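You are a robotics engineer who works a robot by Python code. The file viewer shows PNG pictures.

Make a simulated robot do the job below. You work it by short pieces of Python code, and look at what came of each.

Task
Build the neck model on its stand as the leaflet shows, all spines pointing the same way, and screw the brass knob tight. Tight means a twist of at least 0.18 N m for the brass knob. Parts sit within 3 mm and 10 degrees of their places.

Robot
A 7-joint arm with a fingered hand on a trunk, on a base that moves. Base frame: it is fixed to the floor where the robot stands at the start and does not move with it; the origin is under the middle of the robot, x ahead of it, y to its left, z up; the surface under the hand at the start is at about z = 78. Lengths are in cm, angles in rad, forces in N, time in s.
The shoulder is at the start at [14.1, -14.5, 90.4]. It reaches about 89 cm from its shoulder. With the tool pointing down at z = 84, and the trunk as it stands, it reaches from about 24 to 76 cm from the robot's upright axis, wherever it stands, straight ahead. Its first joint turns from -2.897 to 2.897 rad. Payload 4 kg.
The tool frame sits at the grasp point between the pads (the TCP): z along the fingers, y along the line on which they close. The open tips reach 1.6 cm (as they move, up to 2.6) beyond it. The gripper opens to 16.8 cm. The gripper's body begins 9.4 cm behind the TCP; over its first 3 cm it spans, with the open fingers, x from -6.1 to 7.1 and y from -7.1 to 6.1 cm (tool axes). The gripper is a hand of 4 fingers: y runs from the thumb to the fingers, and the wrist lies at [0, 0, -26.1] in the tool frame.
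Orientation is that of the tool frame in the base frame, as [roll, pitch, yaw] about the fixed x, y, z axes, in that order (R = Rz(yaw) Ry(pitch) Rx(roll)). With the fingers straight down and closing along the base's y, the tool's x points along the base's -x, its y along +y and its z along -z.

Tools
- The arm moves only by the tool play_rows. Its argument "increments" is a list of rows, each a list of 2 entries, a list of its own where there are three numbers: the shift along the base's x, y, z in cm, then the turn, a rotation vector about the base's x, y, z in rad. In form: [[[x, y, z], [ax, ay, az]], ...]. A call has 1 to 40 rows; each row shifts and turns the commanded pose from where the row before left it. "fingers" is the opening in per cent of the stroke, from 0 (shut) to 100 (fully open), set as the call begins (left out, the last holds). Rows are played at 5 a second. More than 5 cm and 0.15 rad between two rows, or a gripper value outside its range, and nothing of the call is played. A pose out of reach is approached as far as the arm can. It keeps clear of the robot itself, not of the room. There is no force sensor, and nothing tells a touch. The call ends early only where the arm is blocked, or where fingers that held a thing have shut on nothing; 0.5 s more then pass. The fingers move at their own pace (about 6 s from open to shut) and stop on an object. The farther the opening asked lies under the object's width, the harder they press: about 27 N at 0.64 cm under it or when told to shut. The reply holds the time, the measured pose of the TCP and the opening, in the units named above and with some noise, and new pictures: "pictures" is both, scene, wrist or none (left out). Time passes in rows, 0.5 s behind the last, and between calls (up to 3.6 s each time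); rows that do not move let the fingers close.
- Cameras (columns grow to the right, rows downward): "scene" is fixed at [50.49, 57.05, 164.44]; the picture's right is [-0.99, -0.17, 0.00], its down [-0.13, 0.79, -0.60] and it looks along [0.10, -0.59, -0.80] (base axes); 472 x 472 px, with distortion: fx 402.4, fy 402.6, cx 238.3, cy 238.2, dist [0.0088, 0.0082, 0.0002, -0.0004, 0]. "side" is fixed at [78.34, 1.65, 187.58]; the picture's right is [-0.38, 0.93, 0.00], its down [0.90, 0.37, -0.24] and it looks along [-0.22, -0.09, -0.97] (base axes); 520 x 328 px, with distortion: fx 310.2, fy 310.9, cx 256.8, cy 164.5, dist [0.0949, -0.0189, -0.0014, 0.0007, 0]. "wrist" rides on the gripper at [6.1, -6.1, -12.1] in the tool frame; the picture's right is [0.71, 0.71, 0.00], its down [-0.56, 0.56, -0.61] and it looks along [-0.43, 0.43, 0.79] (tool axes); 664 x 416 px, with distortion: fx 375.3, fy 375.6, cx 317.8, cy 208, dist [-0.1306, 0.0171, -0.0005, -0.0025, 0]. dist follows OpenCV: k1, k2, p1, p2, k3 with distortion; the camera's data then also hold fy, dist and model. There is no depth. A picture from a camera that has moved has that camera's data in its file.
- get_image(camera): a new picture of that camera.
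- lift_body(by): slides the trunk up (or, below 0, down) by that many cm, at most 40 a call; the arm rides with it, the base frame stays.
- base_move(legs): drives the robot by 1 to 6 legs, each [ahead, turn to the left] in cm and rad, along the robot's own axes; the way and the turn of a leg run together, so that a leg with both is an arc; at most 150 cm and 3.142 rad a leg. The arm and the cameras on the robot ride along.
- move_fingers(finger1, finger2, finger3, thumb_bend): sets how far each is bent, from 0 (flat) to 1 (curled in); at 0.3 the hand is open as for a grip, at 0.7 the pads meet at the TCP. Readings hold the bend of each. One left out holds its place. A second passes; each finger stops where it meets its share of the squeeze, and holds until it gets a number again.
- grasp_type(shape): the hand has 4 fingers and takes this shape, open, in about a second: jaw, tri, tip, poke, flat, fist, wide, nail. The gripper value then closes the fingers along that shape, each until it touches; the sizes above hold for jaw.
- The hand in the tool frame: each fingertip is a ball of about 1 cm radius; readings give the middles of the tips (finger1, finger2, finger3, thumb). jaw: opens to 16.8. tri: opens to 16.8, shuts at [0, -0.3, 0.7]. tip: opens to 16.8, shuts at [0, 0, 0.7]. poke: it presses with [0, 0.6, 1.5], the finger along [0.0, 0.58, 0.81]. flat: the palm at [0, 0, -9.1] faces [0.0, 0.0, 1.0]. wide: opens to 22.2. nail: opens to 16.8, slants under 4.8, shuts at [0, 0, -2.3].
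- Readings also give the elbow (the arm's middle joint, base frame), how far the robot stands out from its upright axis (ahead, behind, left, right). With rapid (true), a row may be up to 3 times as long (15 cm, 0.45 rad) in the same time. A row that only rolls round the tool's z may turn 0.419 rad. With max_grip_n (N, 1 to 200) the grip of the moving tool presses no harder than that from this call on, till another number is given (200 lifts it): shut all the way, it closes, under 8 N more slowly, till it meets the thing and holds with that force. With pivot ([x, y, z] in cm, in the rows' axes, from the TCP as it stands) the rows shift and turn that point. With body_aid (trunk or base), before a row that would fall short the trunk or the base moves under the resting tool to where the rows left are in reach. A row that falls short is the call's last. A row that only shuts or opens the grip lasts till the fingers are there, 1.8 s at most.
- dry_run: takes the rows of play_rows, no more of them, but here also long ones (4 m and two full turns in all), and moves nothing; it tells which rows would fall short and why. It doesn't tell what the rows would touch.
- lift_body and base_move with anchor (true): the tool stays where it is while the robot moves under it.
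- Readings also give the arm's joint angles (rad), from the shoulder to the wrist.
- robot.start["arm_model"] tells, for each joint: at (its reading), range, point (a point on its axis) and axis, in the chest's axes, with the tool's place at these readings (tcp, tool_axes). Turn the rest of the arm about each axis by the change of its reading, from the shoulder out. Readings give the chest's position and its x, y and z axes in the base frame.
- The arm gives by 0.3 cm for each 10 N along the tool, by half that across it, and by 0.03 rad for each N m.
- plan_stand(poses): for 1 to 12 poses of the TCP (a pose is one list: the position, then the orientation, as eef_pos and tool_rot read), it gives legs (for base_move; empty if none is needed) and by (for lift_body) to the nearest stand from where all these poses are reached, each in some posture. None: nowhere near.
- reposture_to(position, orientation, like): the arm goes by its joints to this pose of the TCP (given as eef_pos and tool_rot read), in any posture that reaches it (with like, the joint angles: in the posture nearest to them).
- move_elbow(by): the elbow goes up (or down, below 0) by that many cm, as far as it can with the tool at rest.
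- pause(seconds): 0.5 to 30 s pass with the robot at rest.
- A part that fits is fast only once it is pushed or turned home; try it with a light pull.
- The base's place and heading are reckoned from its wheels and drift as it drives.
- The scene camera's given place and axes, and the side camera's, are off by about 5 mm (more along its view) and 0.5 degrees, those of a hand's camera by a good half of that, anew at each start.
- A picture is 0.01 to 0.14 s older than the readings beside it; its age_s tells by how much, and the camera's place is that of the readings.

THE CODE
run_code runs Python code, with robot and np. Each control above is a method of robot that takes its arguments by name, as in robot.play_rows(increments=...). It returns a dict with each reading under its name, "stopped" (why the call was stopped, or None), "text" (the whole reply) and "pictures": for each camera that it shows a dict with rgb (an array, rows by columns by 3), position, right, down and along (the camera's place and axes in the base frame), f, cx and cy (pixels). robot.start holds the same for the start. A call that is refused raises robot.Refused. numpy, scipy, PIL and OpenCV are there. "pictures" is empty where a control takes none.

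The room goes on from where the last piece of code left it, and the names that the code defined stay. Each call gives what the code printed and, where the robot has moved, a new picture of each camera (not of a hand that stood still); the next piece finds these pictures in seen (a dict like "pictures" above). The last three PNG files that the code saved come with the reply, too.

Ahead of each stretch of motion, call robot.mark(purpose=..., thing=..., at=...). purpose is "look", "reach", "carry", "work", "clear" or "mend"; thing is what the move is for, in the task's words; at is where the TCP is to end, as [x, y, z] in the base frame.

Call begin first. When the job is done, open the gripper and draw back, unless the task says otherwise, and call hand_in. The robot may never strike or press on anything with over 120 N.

Request:
begin()

```text
The code runs in /workdir/runs/start0.
time: 0.0
eef_pos: [41.23, -10.05, 102.39]
tool_rot: [3.141, 0.0, 3.14]
grip_width: 16.79
shape: jaw
bend: [0.3, 0.3, 0.3, 0.3]
fingertips: [[9.34, -0.04, 0.73], [0.0, 9.34, 0.73], [-9.3, -0.04, 0.67], [0.03, -9.29, 0.66]]
joint angles: [1.065, -1.084, -0.14, 1.712, -0.562, 1.569, -0.991]
elbow: [14.28, -14.45, 124.9]
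trunk travel left (down, up): [-46.8, 12.2]
robot x, y, heading: [-0.04, 0.01, 0.002]
stands out: [51.9, 25.5, 26.7, 26.7]
chest position: [0.01, -0.06, 98.43]
chest axes: [[1.0, 0.0, 0.0], [0.0, 1.0, 0.0], [0.0, 0.0, 1.0]]
at 0 s; pictures: scene, wrist, side
```

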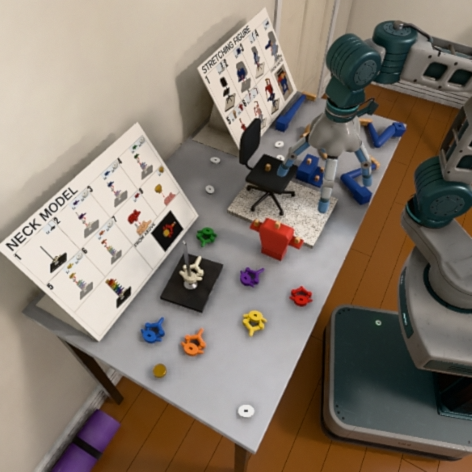

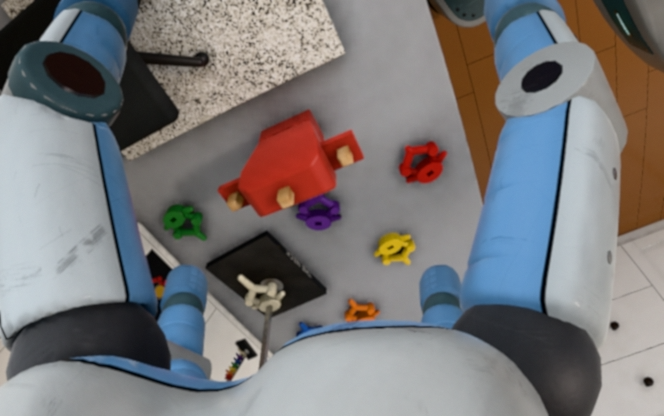

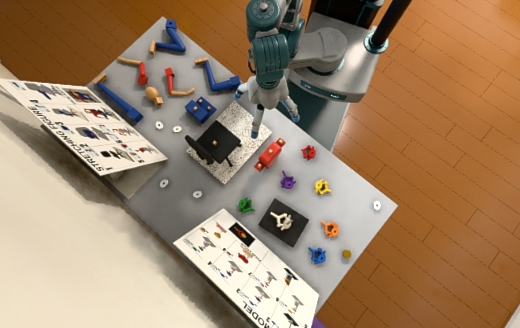

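```python
from PIL import Image
import cv2, os
print(robot.start.keys())
print(robot.start['text'])
print(robot.start['arm_model'])
P0=robot.start['pictures']
for k,v in P0.items():
    print(k,{a:b for a,b in v.items() if a!='rgb'}, v['rgb'].shape)
def crop(img,box,s,name):
    im=Image.fromarray(img).crop(box)
    im=im.resize((int(im.width*s),int(im.height*s)),Image.LANCZOS); im.save(name); return im
crop(P0['scene']['rgb'],(0,110,210,350),5,'a.png')
crop(P0['scene']['rgb'],(130,200,330,430),5,'b.png')
crop(P0['side']['rgb'],(160,130,400,328),5,'c.png')
```

```text
dict_keys(['stopped', 'text', 'time', 'eef_pos', 'tool_rot', 'grip_width', 'shape', 'bend', 'fingertips', 'joint angles', 'elbow', 'trunk travel left (down, up)', 'robot x, y, heading', 'stands out', 'chest position', 'chest axes', 'pictures', 'arm_model'])
time: 0.0
eef_pos: [41.23, -10.05, 102.39]
tool_rot: [3.141, 0.0, 3.14]
grip_width: 16.79
shape: jaw
bend: [0.3, 0.3, 0.3, 0.3]
fingertips: [[9.34, -0.04, 0.73], [0.0, 9.34, 0.73], [-9.3, -0.04, 0.67], [0.03, -9.29, 0.66]]
joint angles: [1.065, -1.084, -0.14, 1.712, -0.562, 1.569, -0.991]
elbow: [14.28, -14.45, 124.9]
trunk travel left (down, up): [-46.8, 12.2]
robot x, y, heading: [-0.04, 0.01, 0.002]
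stands out: [51.9, 25.5, 26.7, 26.7]
chest position: [0.01, -0.06, 98.43]
chest axes: [[1.0, 0.0, 0.0], [0.0, 1.0, 0.0], [0.0, 0.0, 1.0]]
{'at': [1.0643, -1.08315, -0.13893, 1.71147, -0.5613, 1.56905, -0.99065], 'range': [[-2.86234, 2.86234], [-2.35619, 2.35619], [-1.46608, 2.05949], [0.03491, 2.56563], [-1.46608, 1.46608], [-2.00713, 2.00713], [-3.00197, 3.00197]], 'point': [[6.0, 0.0, -15.97], [14.05, -14.51, -7.97], [14.05, -14.51, 0.01], [13.98, -14.51, 26.48], [35.14, -14.12, 30.04], [41.4, -10.01, 30.03], [41.4, -10.0, 23.03]], 'axis': [[0.0, 0.0, -1.0], [0.0, 0.0, -1.0], [-0.0189, 0.9998, 0.0], [-0.0189, 0.9998, 0.0], [-0.0018, -0.0001, -1.0], [-0.5481, 0.8364, 0.0009], [-0.0003, 0.0009, -1.0]], 'slides': [False, False, False, False, False, False, False], 'tcp': [41.39, -9.99, 3.95], 'tool_axes': [[-1.0, 0.0, 0.0003], [0.0, 1.0, 0.0009], [-0.0003, 0.0009, -1.0]]}
scene {'position': array([ 50.49,  57.05, 164.44]), 'right': array([-0.9859, -0.1672,  0.    ]), 'down': array([-0.1338,  0.7887, -0.6   ]), 'along': array([ 0.1003, -0.5916, -0.8   ]), 'f': 402.4, 'cx': 238.3, 'cy': 238.2, 'fy': 402.6, 'dist': array([ 0.0088,  0.0082,  0.0002, -0.0004,  0.    ]), 'model': 'radial', 'age_s': 0.116} (472, 472, 3)
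wrist {'position': array([ 35.33, -16.11, 114.48]), 'right': array([-7.066e-01,  7.076e-01,  6.000e-04]), 'down': array([0.5584, 0.5573, 0.6145]), 'along': array([ 0.4345,  0.4345, -0.7889]), 'f': 375.3, 'cx': 317.8, 'cy': 208.0, 'fy': 375.6, 'dist': array([-0.1306,  0.0171, -0.0005, -0.0025,  0.    ]), 'model': 'radial', 'age_s': 0.042} (416, 664, 3)
side {'position': array([ 78.34,   1.65, 187.58]), 'right': array([-0.377 ,  0.9262,  0.    ]), 'down': array([ 0.899 ,  0.3659, -0.2406]), 'along': array([-0.2228, -0.0907, -0.9706]), 'f': 310.2, 'cx': 256.8, 'cy': 164.5, 'fy': 310.9, 'dist': array([ 0.0949, -0.0189, -0.0014,  0.0007,  0.    ]), 'model': 'radial', 'age_s': 0.082} (328, 520, 3)
at 0 s; pictures: a.png, b.png, c.png
```

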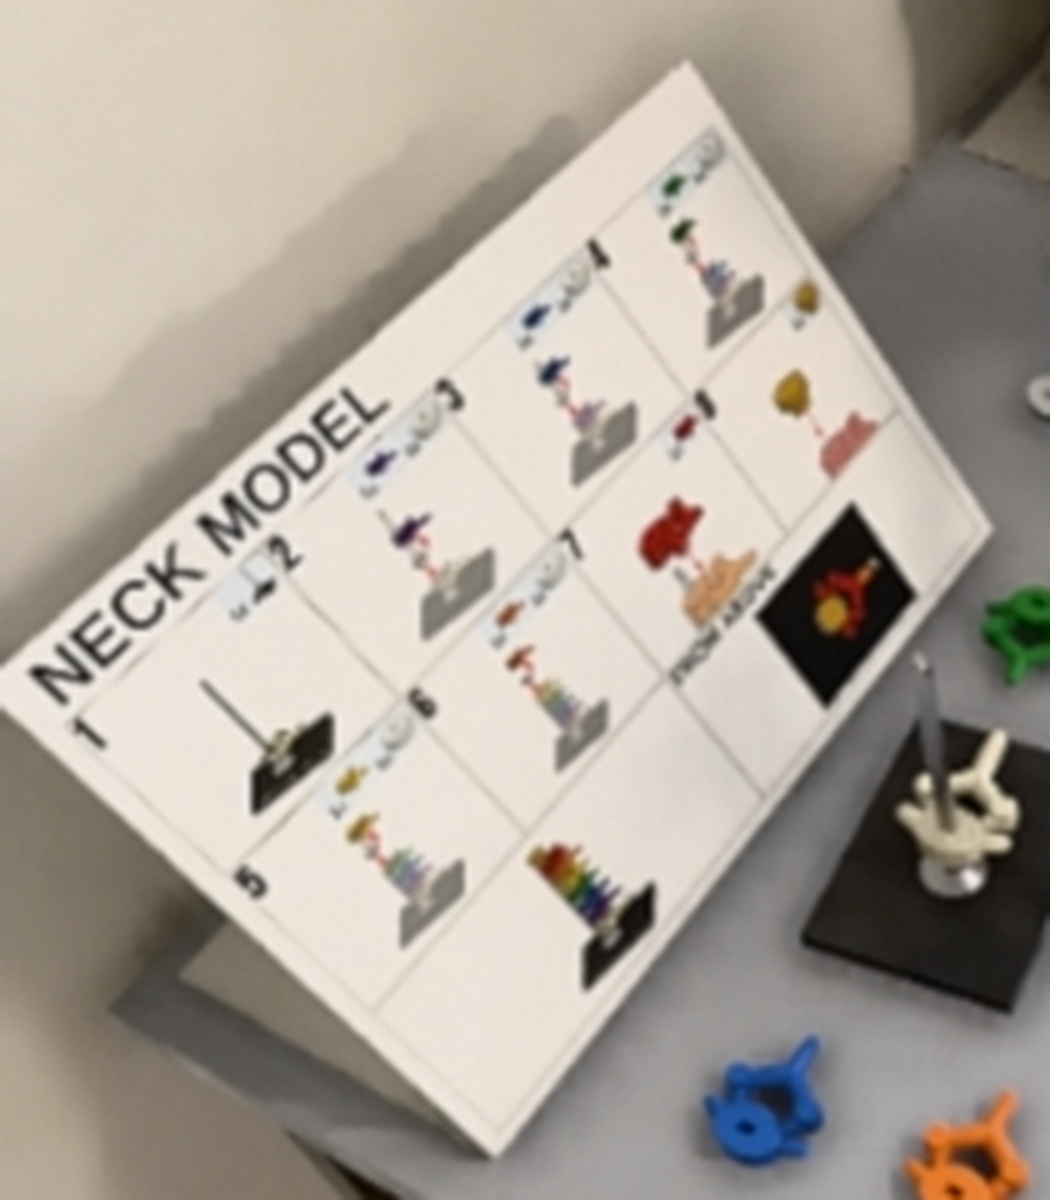

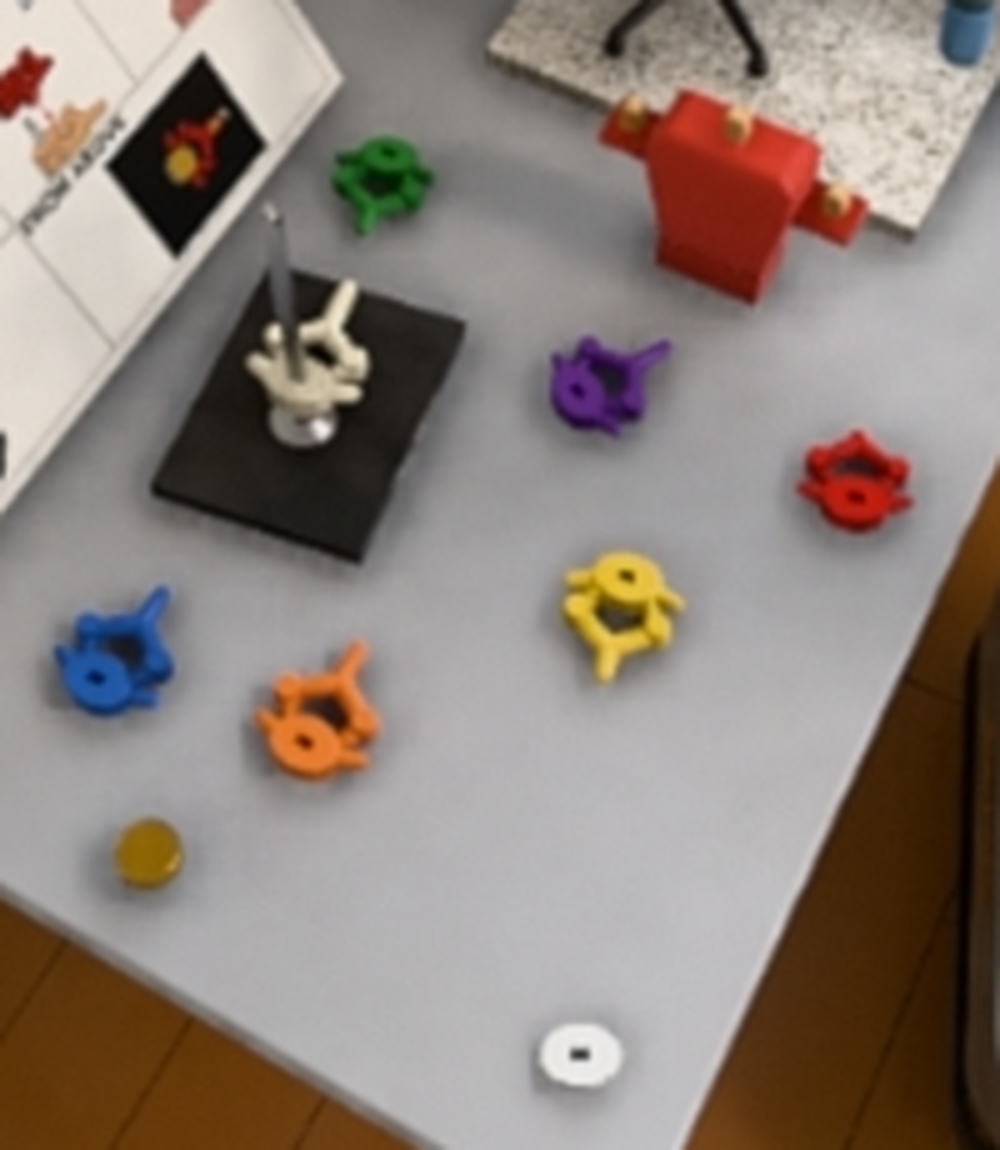

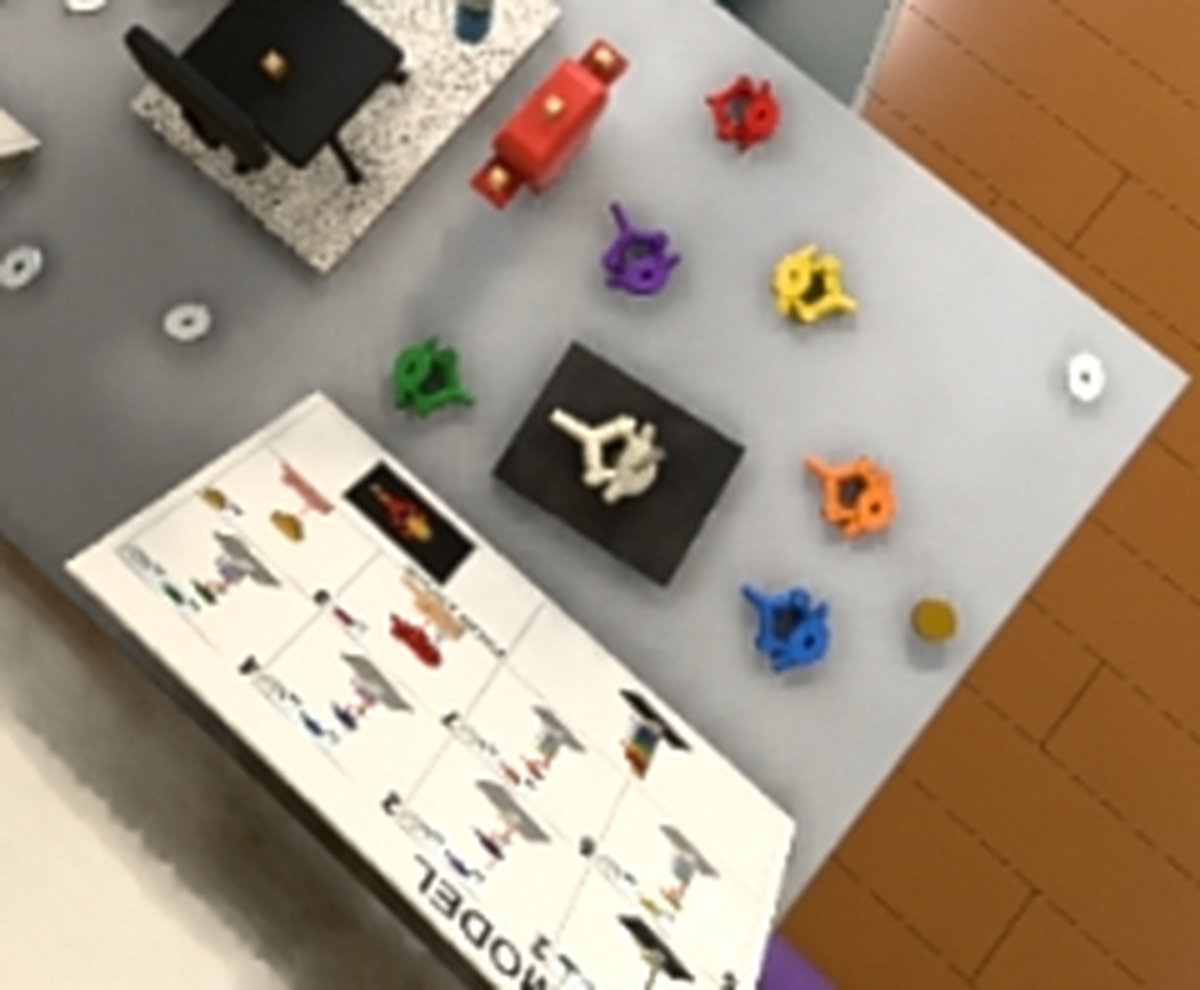

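```python
def grab(cam,n=1):
    ims=[];
    for i in range(n):
        r=robot.get_image(camera=cam); p=r['pictures'][cam]; ims.append(p['rgb'].astype(np.float32))
    p=dict(p); p['rgb']=np.clip(np.mean(ims,0)+0.5,0,255).astype(np.uint8); p['all']=ims; p['r']=r
    return p
import time
t=time.time()
S=grab('scene',8); D=grab('side',8); W0=grab('wrist',4)
print(time.time()-t, S['r']['text'])
def Kof(p): return np.array([[p['f'],0,p['cx']],[0,p.get('fy',p['f']),p['cy']],[0,0,1.]])
def Rof(p): return np.array([p['right'],p['down'],p['along']],float)
def ray(p,uv):
    uv=np.array(uv,float).reshape(-1,1,2)
    n=cv2.undistortPointsIter(uv,Kof(p),np.array(p['dist'],float),None,None,(cv2.TERM_CRITERIA_COUNT|cv2.TERM_CRITERIA_EPS,50,1e-9)).reshape(-1,2)
    d=np.c_[n,np.ones(len(n))]@Rof(p)
    return d/np.linalg.norm(d,axis=1)[:,None]
def onz(p,uv,z):
    d=ray(p,uv); o=np.array(p['position'],float)
    return np.squeeze(o+d*((z-o[2])/d[:,2])[:,None])
def proj(p,X):
    X=np.array(X,float).reshape(-1,3)
    c=(X-np.array(p['position']))@Rof(p).T
    uv,_=cv2.projectPoints(c,np.zeros(3),np.zeros(3),Kof(p),np.array(p['dist'],float))
    return np.squeeze(uv)
def tri(obs):
    A=np.zeros((3,3));b=np.zeros(3)
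    for p,uv in obs:
        d=ray(p,uv)[0];M=np.eye(3)-np.outer(d,d);A+=M;b+=M@np.array(p['position'])
    X=np.linalg.solve(A,b)
    return X,[np.round(proj(p,X)-np.array(uv),1) for p,uv in obs]
src=np.float32([[-5,247],[137.5,122.5],[198.5,215.5],[99,341.5]])
dst=np.float32([[0,0],[1300,0],[1300,900],[0,900]])
H=cv2.getPerspectiveTransform(src,dst)
Image.fromarray(cv2.warpPerspective(S['rgb'],H,(1300,900),flags=cv2.INTER_CUBIC)).save('a.png')
crop(W0['rgb'],(140,120,470,380),4,'b.png')
crop(D['rgb'],(90,60,290,220),6,'c.png')
```

```text
3.9958548545837402 taken
at 0 s; pictures: a.png, b.png, c.png
```

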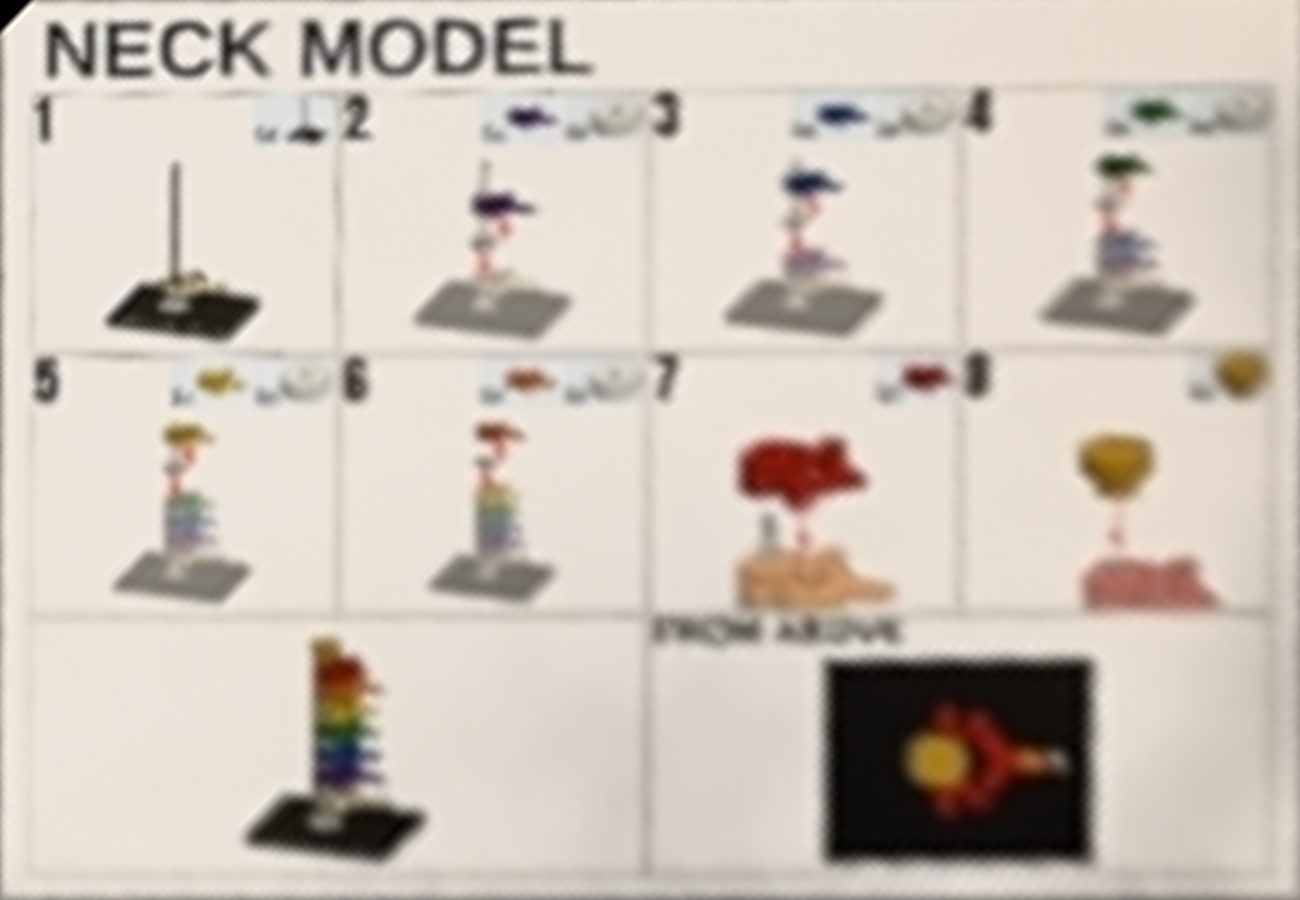

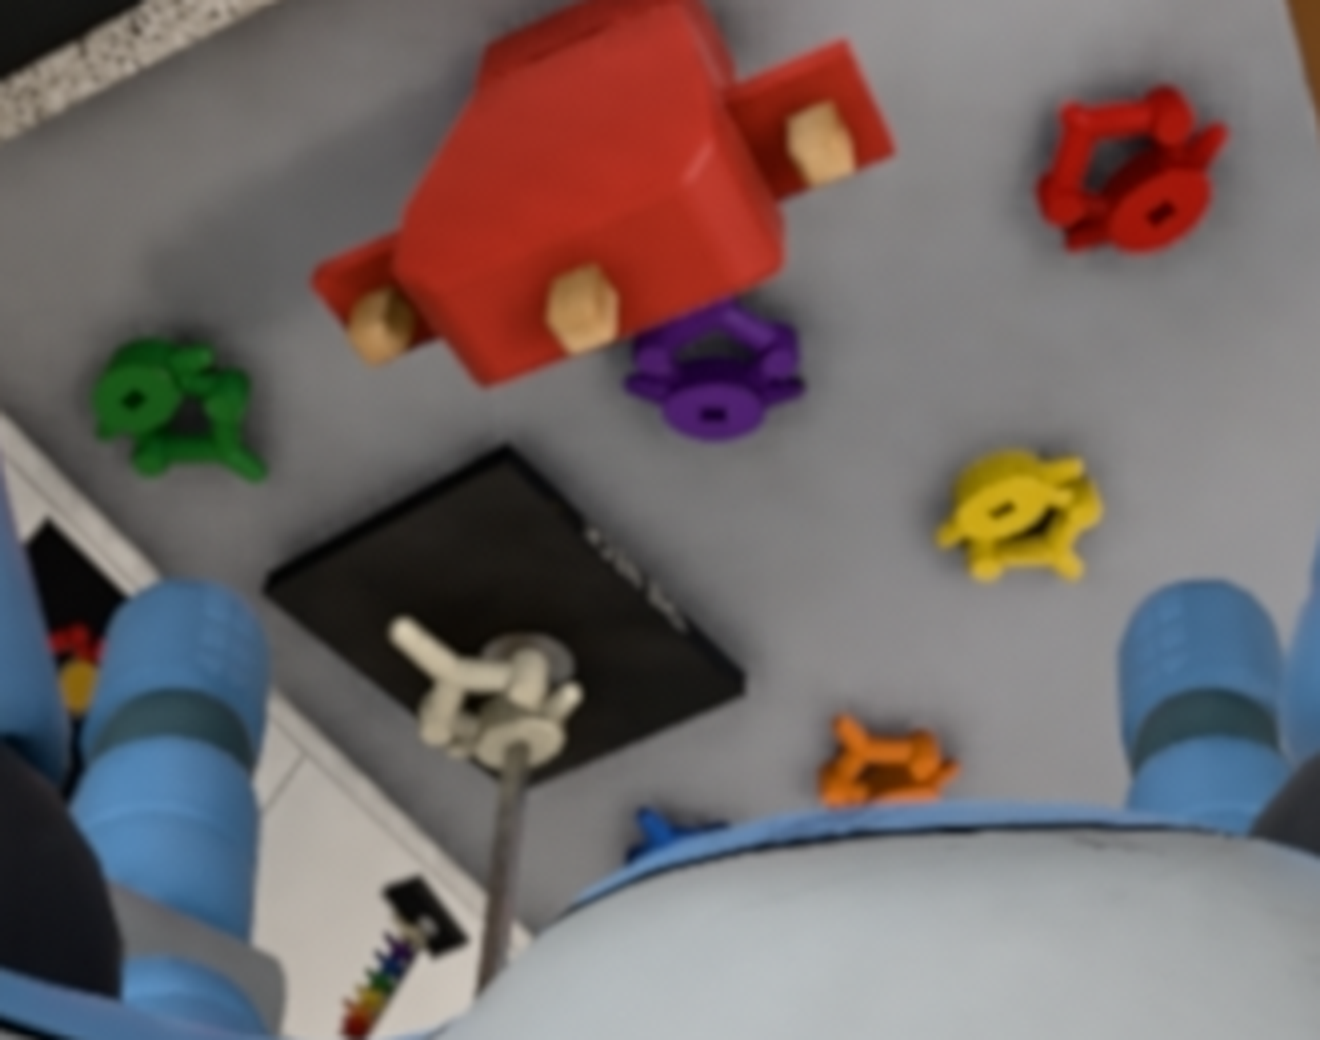

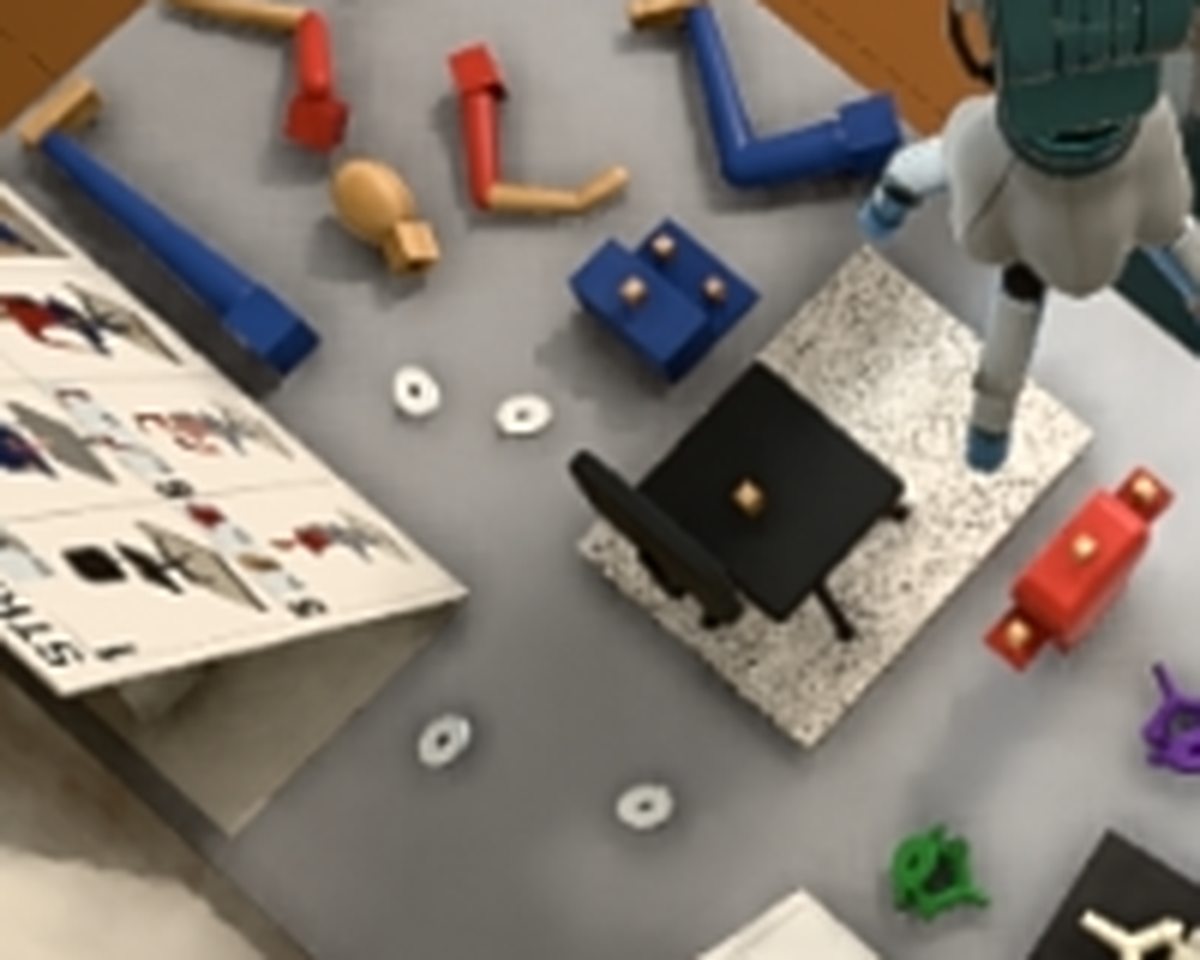

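```python
def gcrop(img,box,s,name=None,step=10,marks=None):
    x0,y0,x1,y1=[int(round(v)) for v in box]
    im=Image.fromarray(img).crop((x0,y0,x1,y1)).resize(((x1-x0)*s,(y1-y0)*s),Image.BICUBIC)
    a=np.array(im).copy()
    if step:
        for x in range((x0//step+1)*step,x1,step):
            X=int((x-x0+0.5)*s); cv2.line(a,(X,0),(X,8),(255,255,0),1); cv2.putText(a,str(x),(X-12,20),0,0.4,(255,255,0),1)
        for y in range((y0//step+1)*step,y1,step):
            Y=int((y-y0+0.5)*s); cv2.line(a,(0,Y),(8,Y),(255,255,0),1); cv2.putText(a,str(y),(10,Y+4),0,0.4,(255,255,0),1)
    if marks is not None:
        for m in np.array(marks).reshape(-1,2):
            cv2.drawMarker(a,(int(round((m[0]-x0+0.5)*s-0.5)),int(round((m[1]-y0+0.5)*s-0.5))),(255,0,255),cv2.MARKER_CROSS,9,1)
    if name: Image.fromarray(a).save(name)
    return a
fs=lambda x,y:(130+x/5-0.5,200+y/5-0.5)
fd=lambda x,y:(160+x/5-0.5,130+y/5-0.5)
fd2=lambda x,y:(90+x/6-0.5,60+y/6-0.5)
fw=lambda x,y:(140+x/4-0.5,120+y/4-0.5)
pts={
'purple':[(S,fs(577,390)),(D,fd(647,274)),(W0,fw(713,414))],
'red':[(S,fs(856,497)),(D,fd(759,114)),(W0,fw(1160,213))],
'yellow':[(S,fs(627,577)),(D,fd(793,275)),(W0,fw(1002,511))],
'green':[(S,fs(388,153)),(D,fd(411,368)),(W0,fw(134,400))],
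'blue':[(S,fs(96,678)),(D,fd(808,641))],
'orange':[(S,fs(305,742)),(D,fd(873,508))],
'knob':[(S,fs(148,851)),(D,fd(934,620))],
'd1':[(S,fs(580,1054)),(D,fd(1085,377))],
'd2':[(S,(210.5,189)),(D,fd2(645,806))],
'd3':[(S,(215.5,160)),(D,fd2(444,740))],
'd4':[(S,(278.5,144)),(D,fd2(523,415))],
'c1':[(S,fs(465,322)),(D,fd(574,342)),(W0,fw(507,457))],
'c2':[(S,fs(360,552)),(D,fd(744,449)),(W0,fw(745,690))],
'c3':[(S,fs(152,484)),(D,fd(667,586))],
'c4':[(S,fs(272,268)),(D,fd(493,471)),(W0,fw(267,590))],
'rodbase':[(S,fs(297,378)),(W0,fw(518,745))],
'spine':[(S,fs(348,287)),(D,fd(556,415)),(W0,fw(402,628))],
'torso':[(S,fs(738,118)),(D,fd(553,105)),(W0,fw(582,320))],
'torsoL':[(S,fs(632,110)),(D,fd(499,180)),(W0,fw(378,335))],
'torsoR':[(S,fs(838,197)),(D,fd(604,60)),(W0,fw(822,155))],
'leafTR':[(S,(137.5,122.5)),(D,fd(68,566))],
'leafBR':[(S,(198.5,215.5)),(D,fd(318,392))],
'leafBL':[(S,(99,341.5)),(D,fd(793,822))],
'leaf2TL':[(S,(196.5,68)),(D,fd2(66,695))],
'leaf2BL':[(S,(239,150)),(D,fd2(467,595))],
'chairpeg':[(S,(267.5,166)),(D,fd2(748,497))],
}
for k,o in pts.items():
    X,e=tri(o); print(k,np.round(X,2),e)
print('d5',onz(D,fd2(415,391),78.5))
gcrop(S['rgb'],(160,230,230,310),14,'a.png')
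gcrop(S['rgb'],(180,90,340,230),7,'b.png')
gcrop(D['rgb'],(255,195,315,250),16,'c.png')
```

```text
purple [56.67  5.12 78.95] [array([ 3.9, -0.9]), array([0.1, 2.6]), array([-0.6,  0.4])]
red [42.55  8.64 78.96] [array([ 4.2, -1.4]), array([0.6, 2.5]), array([-2.4, -0.1])]
yellow [52.83 14.71 79.02] [array([ 3.9, -1.2]), array([0.3, 2.6]), array([-0.5,  0. ])]
green [69.11 -7.92 78.86] [array([ 3.5, -0.7]), array([-0.3,  2.6]), array([0.6, 0.7])]
blue [75.64 23.69 79.2 ] [array([ 4. , -1.2]), array([0.6, 2.9])]
orange [65.8  24.96 78.95] [array([ 3.7, -1.2]), array([0.4, 2.6])]
knob [71.14 30.86 79.31] [array([ 4. , -1.3]), array([0.6, 2.7])]
d1 [51.8  35.61 78.42] [array([ 4.1, -1.4]), array([0.4, 2.6])]
d2 [ 71.79 -23.83  78.02] [array([ 2.5, -0.8]), array([0.1, 2.2])]
d3 [ 72.74 -36.36  78.11] [array([ 2.7, -0.9]), array([0. , 2.5])]
d4 [ 54.03 -38.2   85.48] [array([ 1.5, -0.6]), array([-0. ,  1.4])]
c1 [62.97  1.99 78.54] [array([ 3.6, -0.4]), array([-0.1,  2.3]), array([-0.8,  0.9])]
c2 [65.41 15.54 78.74] [array([ 3.7, -0.6]), array([0.1, 2.4]), array([-0.4,  0.5])]
c3 [75.94 13.85 79.26] [array([ 3.6, -1. ]), array([0.4, 2.7])]
c4 [73.52  0.14 78.55] [array([ 3.7, -1.2]), array([-0.1,  3. ]), array([1. , 0.1])]
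rodbase [70.46  9.12 82.04] [array([0.6, 0.6]), array([-1.3,  0.7])]
spine [68.6   2.79 81.71] [array([ 3.9, -0.9]), array([0.1, 2.9]), array([-0.1,  0.3])]
torso [50.59 -4.9  89.38] [array([ 3.9, -0.9]), array([0. , 2.7]), array([-1.6,  0.7])]
torsoL [55.96 -6.67 86.63] [array([ 3.5, -0.5]), array([-0.3,  2.4]), array([-0.5,  1.2])]
torsoR [45.39 -3.05 86.64] [array([ 3.6, -0.8]), array([0.2, 2.2]), array([-2.5,  0.5])]
leafTR [ 87.13 -18.12 103.87] [array([ 2.5, -0.5]), array([0. , 2.4])]
leafBR [ 72.92 -13.26  78.04] [array([ 2.9, -0.9]), array([0.1, 2.5])]
leafBL [86.46 26.59 78.15] [array([ 4.2, -1.2]), array([0.7, 3.1])]
leaf2TL [ 78.5  -43.64 104.07] [array([ 2.5, -0.9]), array([0. , 2.7])]
leaf2BL [ 65.14 -37.15  82.76] [array([ 3.6, -1.3]), array([0.1, 3.4])]
chairpeg [ 55.34 -22.7   90.89] [array([ 3.1, -1.2]), array([-0. ,  2.7])]
d5 [ 52.97817508 -47.90161673  78.5       ]
at 0 s; pictures: a.png, b.png, c.png
```

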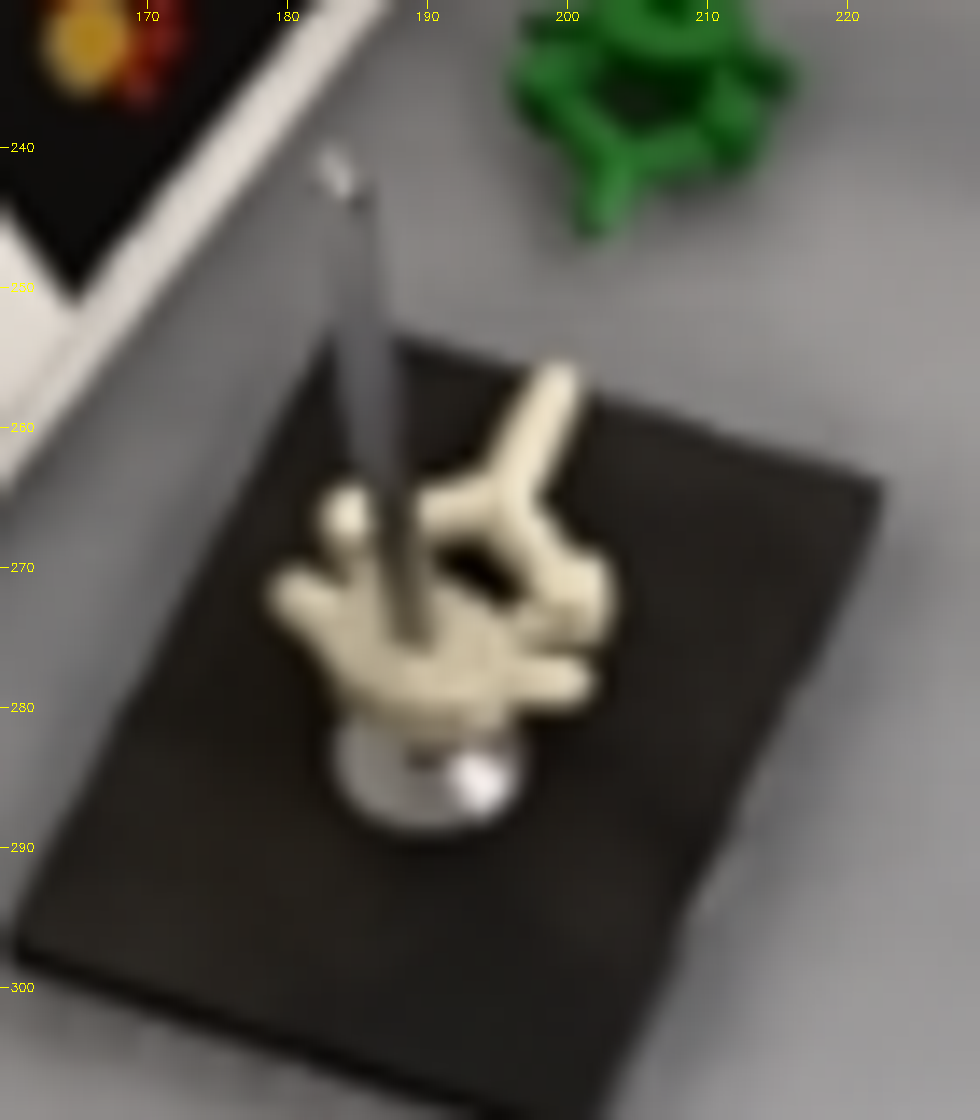

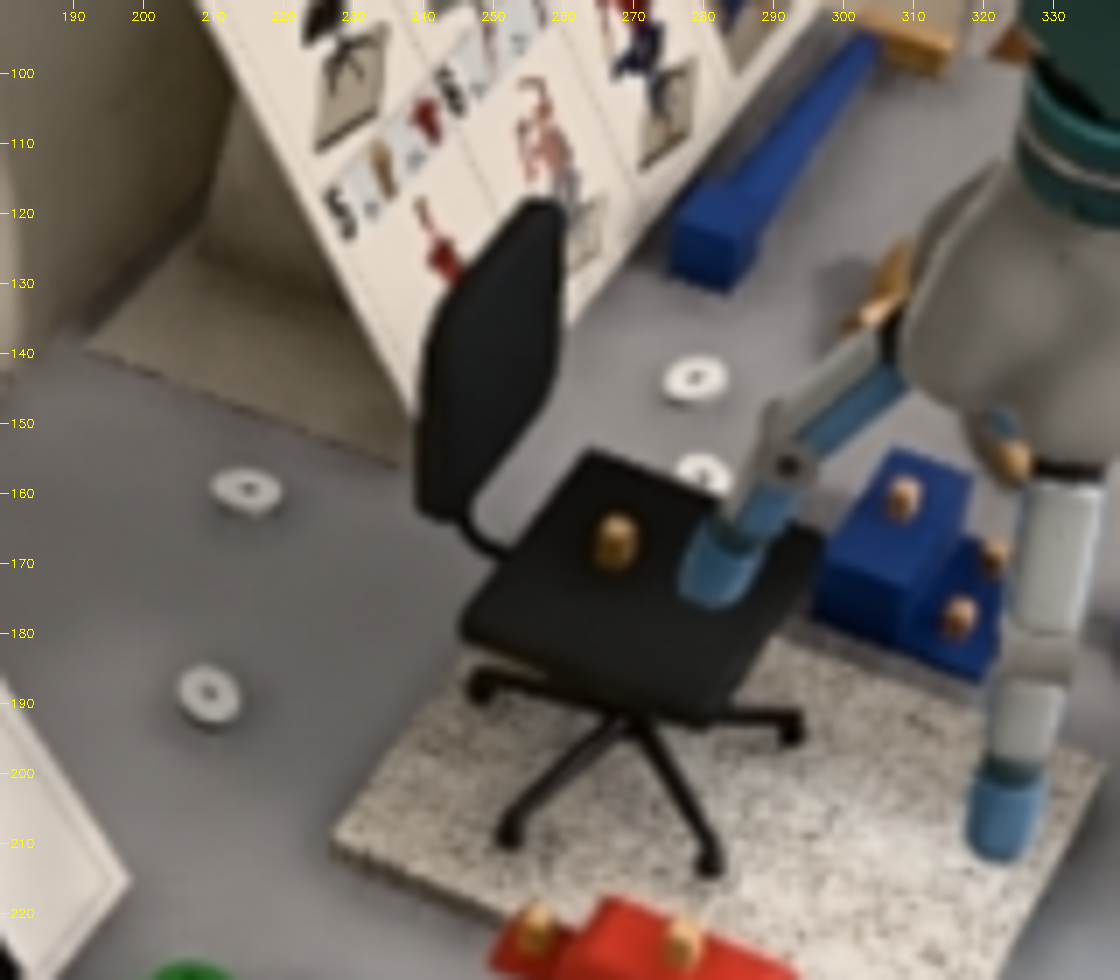

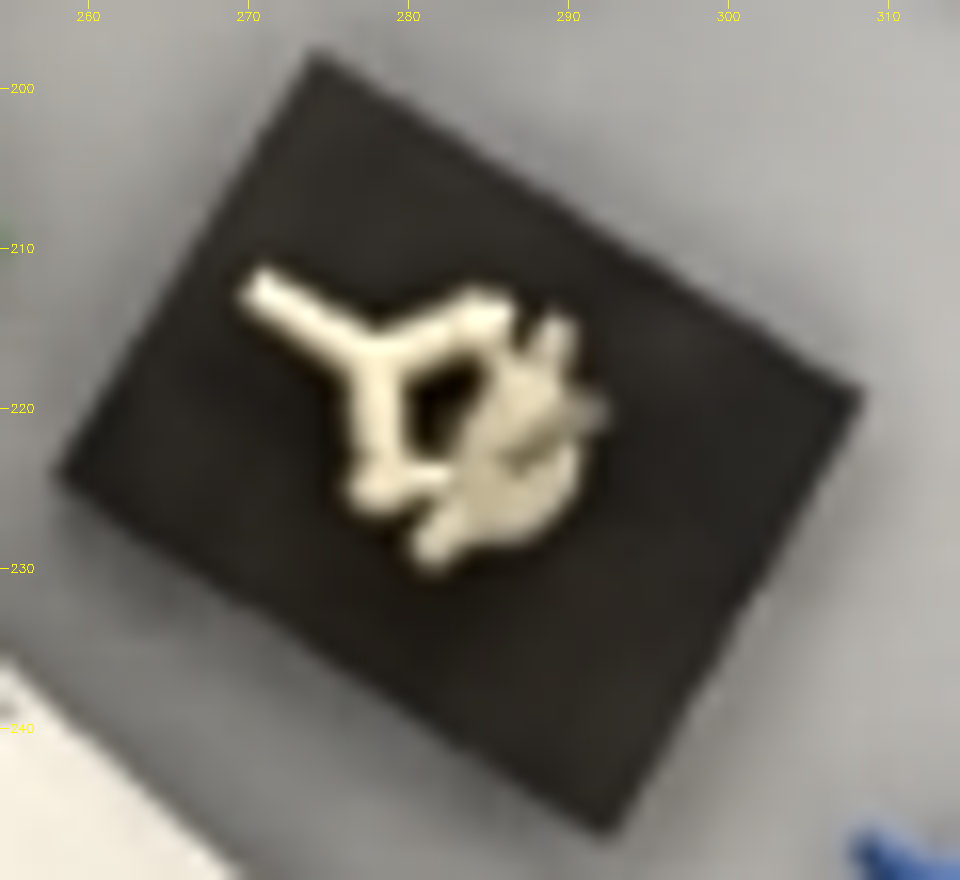

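```python
from scipy.spatial.transform import Rotation as Rot
for i in range(5):
    r=robot.get_image(camera='wrist'); p=r['pictures']['wrist']; print(p['position'],p['along'],p['right'],p['age_s'])
print({k:v for k,v in r.items() if k!='pictures'})
print('table',onz(D,[(397,206),(164,17),(290,118)],78),onz(S,[(252,455),(405,131)],78))
X,e=tri([(S,(417,372)),(D,(362,100))]);print('platform',X,e)
print(onz(D,[(290,82),(362,100)],75),onz(D,[(290,82),(362,100)],80))
print('d4',tri([(S,(280,158)),(D,fd2(523,415))]),'d5',tri([(S,(278.7,143.5)),(D,fd2(415,391))]))
print('chairback',tri([(S,(257,119)),(D,fd2(583,460))]),tri([(S,(242,137)),(D,fd2(725,612))]))
print('leaf2',onz(D,[fd2(467,595),fd2(0,180),fd2(232,835)],78))
print('rodtip',tri([(S,(183.2,241)),(D,(291.3,220.3))]))
def pose6(p,psi): 
    y=(np.pi+np.radians(psi)+np.pi)%(2*np.pi)-np.pi
    return [float(p[0]),float(p[1]),float(p[2]),np.pi,0.0,float(y)]
poses=[pose6(p,0) for p in [(70.5,9.1,101),(51.8,35.6,79.5),(71.8,-23.8,79.5),(72.7,-36.4,79.5),(72.7,-36.4,100),(53,-48,79.5),(42.5,8.6,79.5),(71.1,30.9,79.5),(75.6,23.7,79.5),(69,-8,79.5)]]
print(robot.plan_stand(poses=poses)['text'])
gcrop(S['rgb'],(230,395,262,427),24,'a.png')
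gcrop(S['rgb'],(300,0,472,472),3,'b.png',step=20)
gcrop(D['rgb'],(220,0,420,160),6,'c.png')
```

```text
[ 35.33 -16.11 114.48] [ 0.4345  0.4345 -0.7889] [-7.066e-01  7.076e-01  6.000e-04] 0.042
[ 35.33 -16.11 114.48] [ 0.4345  0.4345 -0.7889] [-7.066e-01  7.076e-01  6.000e-04] 0.042
[ 35.33 -16.11 114.48] [ 0.4345  0.4345 -0.7889] [-7.066e-01  7.076e-01  6.000e-04] 0.042
[ 35.33 -16.11 114.48] [ 0.4345  0.4345 -0.7889] [-7.066e-01  7.076e-01  6.000e-04] 0.042
[ 35.33 -16.11 114.48] [ 0.4345  0.4345 -0.7889] [-7.066e-01  7.076e-01  6.000e-04] 0.042
{'stopped': None, 'text': 'taken', 'taken': ''}
table [[ 48.60970089  41.85679467  78.        ]
 [ 11.06988548 -65.83295412  78.        ]
 [ 31.81118186  -3.79718427  78.        ]] [[ 50.09991353  43.63910881  78.        ]
 [ 13.81467377 -60.39598015  78.        ]]
platform [14.49225761 19.72806784 74.08793476] [array([ 6.9, -2.1]), array([-0.5,  4.1])]
[[16.39112519 -9.35513872 75.        ]
 [13.31390124 19.23378915 75.        ]] [[19.14245201 -8.86636902 80.        ]
 [16.20189639 18.45284275 80.        ]]
d4 (array([ 52.75686951, -40.82133392,  78.1415613 ]), [array([ 3. , -1.2]), array([0. , 2.8])]) d5 (array([ 53.90514994, -47.49482193,  78.29941641]), [array([ 2.9, -1.2]), array([0. , 2.8])])
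chairback (array([ 59.2662149 , -28.13648985, 101.2957336 ]), [array([ 3.4, -1.4]), array([0. , 3.2])]) (array([ 62.6731908 , -19.01035886, 101.93292903]), [array([-0.8,  0.3]), array([ 0. , -0.7])])
leaf2 [[ 63.42762833 -39.4886244   78.        ]
 [ 50.11871161 -77.67756785  78.        ]
 [ 81.49654976 -45.55395408  78.        ]]
rodtip (array([69.67847427,  8.95423599, 96.30393214]), [array([ 3.5, -1. ]), array([0.3, 2.7])])
legs: [[15.0, 0.0], [0.0, 0.262]]
by: 10.0
at 0 s; pictures: scene, wrist, side, a.png, b.png, c.png
```

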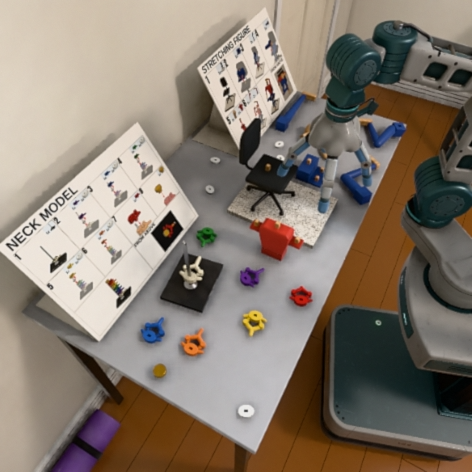

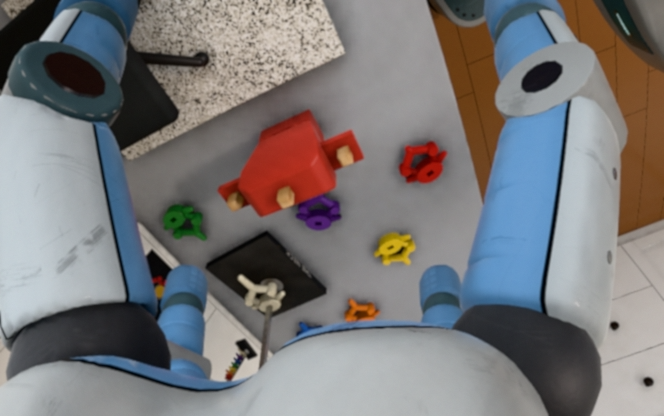

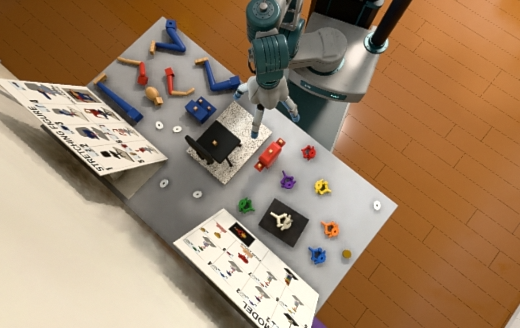

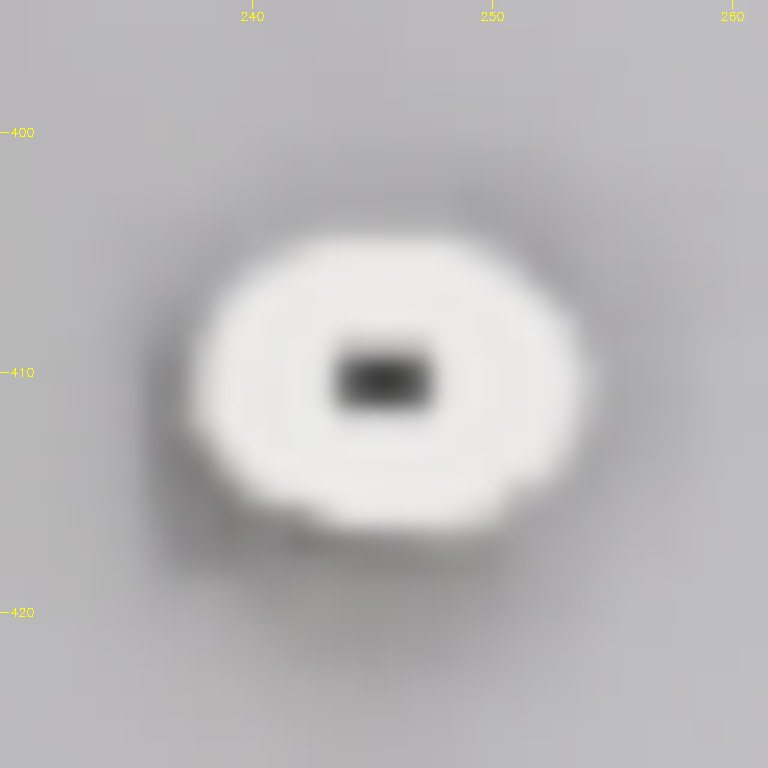

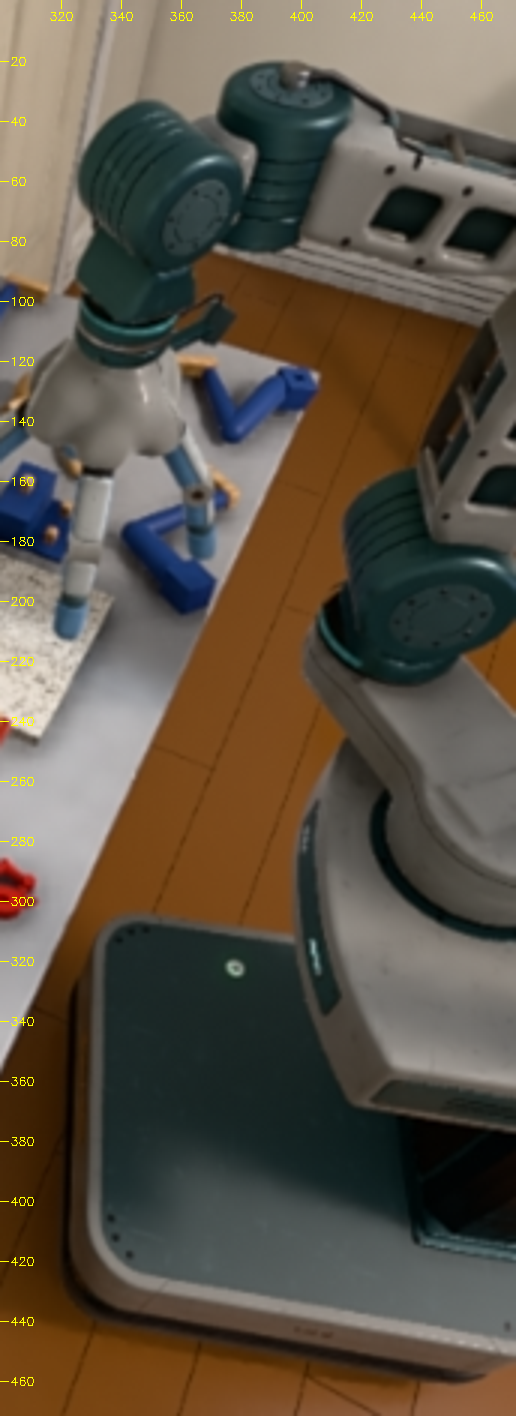

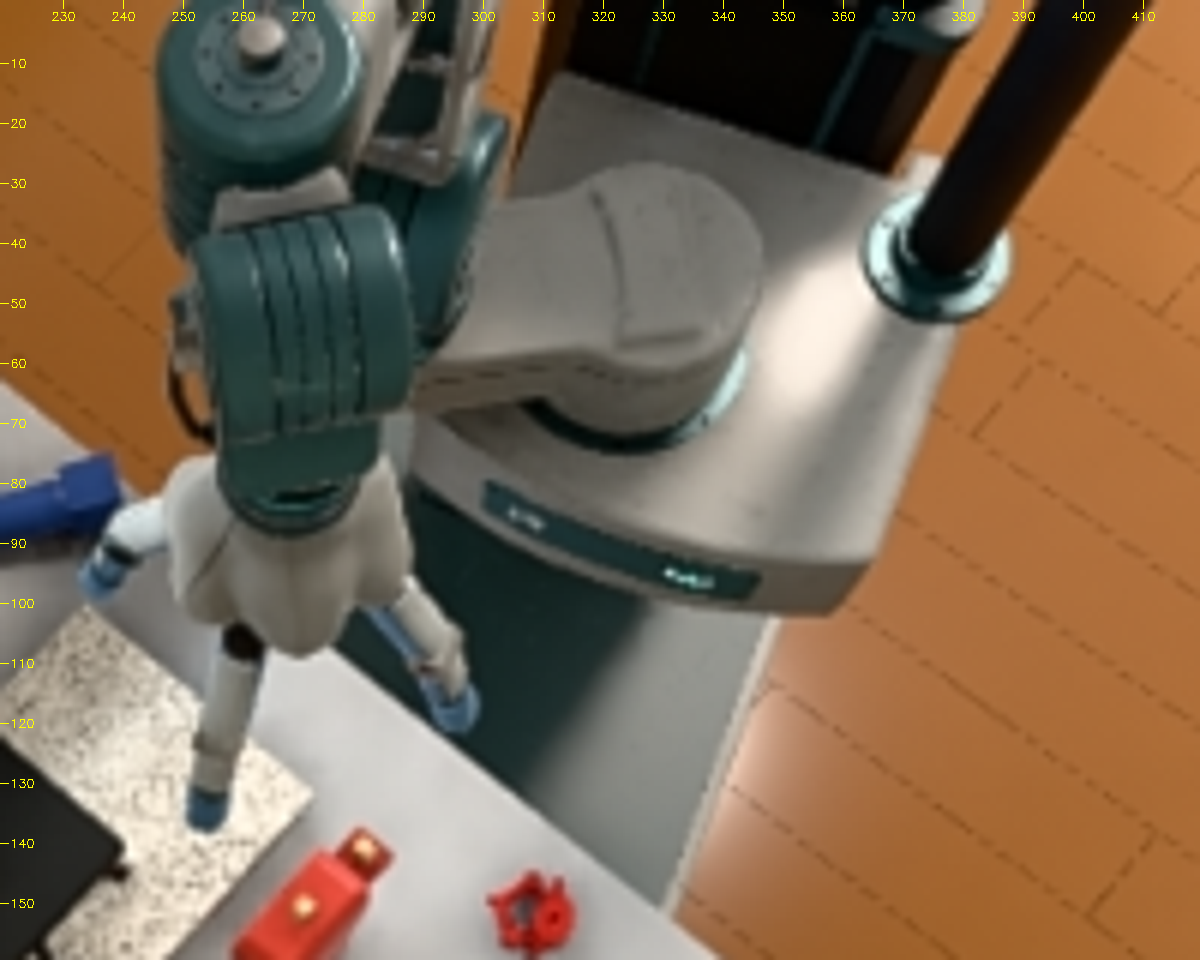

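```python
from scipy.optimize import least_squares, minimize
AM=robot.start['arm_model']
q0=np.array(AM['at']); QR=np.array(AM['range']); AP=np.array(AM['point']); AA=np.array(AM['axis']); AA/=np.linalg.norm(AA,axis=1)[:,None]
def rodr(v): return cv2.Rodrigues(np.array(v,float))[0]
def fk(q,full=False):
    R=np.eye(3);t=np.zeros(3);ps=[]
    for i in range(7):
        ps.append(R@AP[i]+t)
        Ri=rodr(AA[i]*(q[i]-q0[i])); ti=AP[i]-Ri@AP[i]
        t=R@ti+t; R=R@Ri
    p=R@np.array(AM['tcp'])+t; Rt=R@np.array(AM['tool_axes']).T
    return (p,Rt,ps) if full else (p,Rt)
RD=np.diag([-1.,1,-1])
def Rz(deg): return rodr([0,0,np.radians(deg)])
def maxreach(zrel):
    def con(q):
        p,R=fk(q); return [p[1],p[2]-zrel,R[0,2]*30,R[1,2]*30]
    r=minimize(lambda q:-fk(q)[0][0],[0,0,0.9,0.7,0,1.5,0],bounds=QR,constraints={'type':'eq','fun':con},method='SLSQP')
    return -r.fun-6,np.round(r.x,2)
for z in [-31,-28,-25,-20,-15,-10,-5,0,3]: print(z,maxreach(z))
f3=lambda x,y:(300+x/3-0.5,y/3-0.5); f6=lambda x,y:(220+x/6-0.5,y/6-0.5)
print(tri([(S,f3(315,957)),(D,f6(688,578))]))
print(tri([(S,f3(308,845)),(D,f6(525,515))]))
print(tri([(S,f3(357,1103)),(D,f6(833,613))]))
print(tri([(S,f3(388,1072)),(D,f6(872,560))]))
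```

```text
-31 (np.float64(71.72673261080644), array([ 0.  ,  0.  ,  1.52,  0.26, -0.  ,  1.36,  2.6 ]))
-28 (np.float64(71.91309591886622), array([ 0.  ,  0.  ,  1.47,  0.26, -0.  ,  1.41,  2.6 ]))
-25 (np.float64(71.9364127908179), array([ 0.  ,  0.  ,  1.42,  0.26, -0.  ,  1.47,  2.6 ]))
-20 (np.float64(71.61279931092302), array([ 0.  ,  0.  ,  1.32,  0.26, -0.  ,  1.56,  2.61]))
-15 (np.float64(70.82828623669747), array([ 0.  , -0.  ,  1.23,  0.26,  0.  ,  1.65,  2.6 ]))
-10 (np.float64(69.56218061432648), array([0.  , 0.  , 1.14, 0.26, 0.  , 1.74, 2.6 ]))
-5 (np.float64(67.77882837922745), array([0.  , 0.  , 1.04, 0.26, 0.  , 1.84, 2.6 ]))
0 (np.float64(65.40614086277404), array([-0.  ,  0.  ,  0.94,  0.26,  0.  ,  1.94,  0.02]))
3 (np.float64(63.69677979432889), array([0.  , 0.  , 0.88, 0.26, 0.  , 2.  , 2.6 ]))
(array([17.9602034 ,  8.83522063, 77.35509659]), [array([ 4.2, -1.3]), array([-0.4,  2.7])])
(array([17.26875259, -2.25522037, 76.3995058 ]), [array([ 4.4, -1.5]), array([-0.4,  3. ])])
(array([14.46317065, 18.57663261, 73.32297528]), [array([ 3.8, -1. ]), array([-0.3,  2.2])])
(array([14.49026812, 18.68363278, 80.26936038]), [array([ 5.2, -1.5]), array([-0.5,  3.1])])
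at 0 s; pictures: none, as the robot has not moved
```

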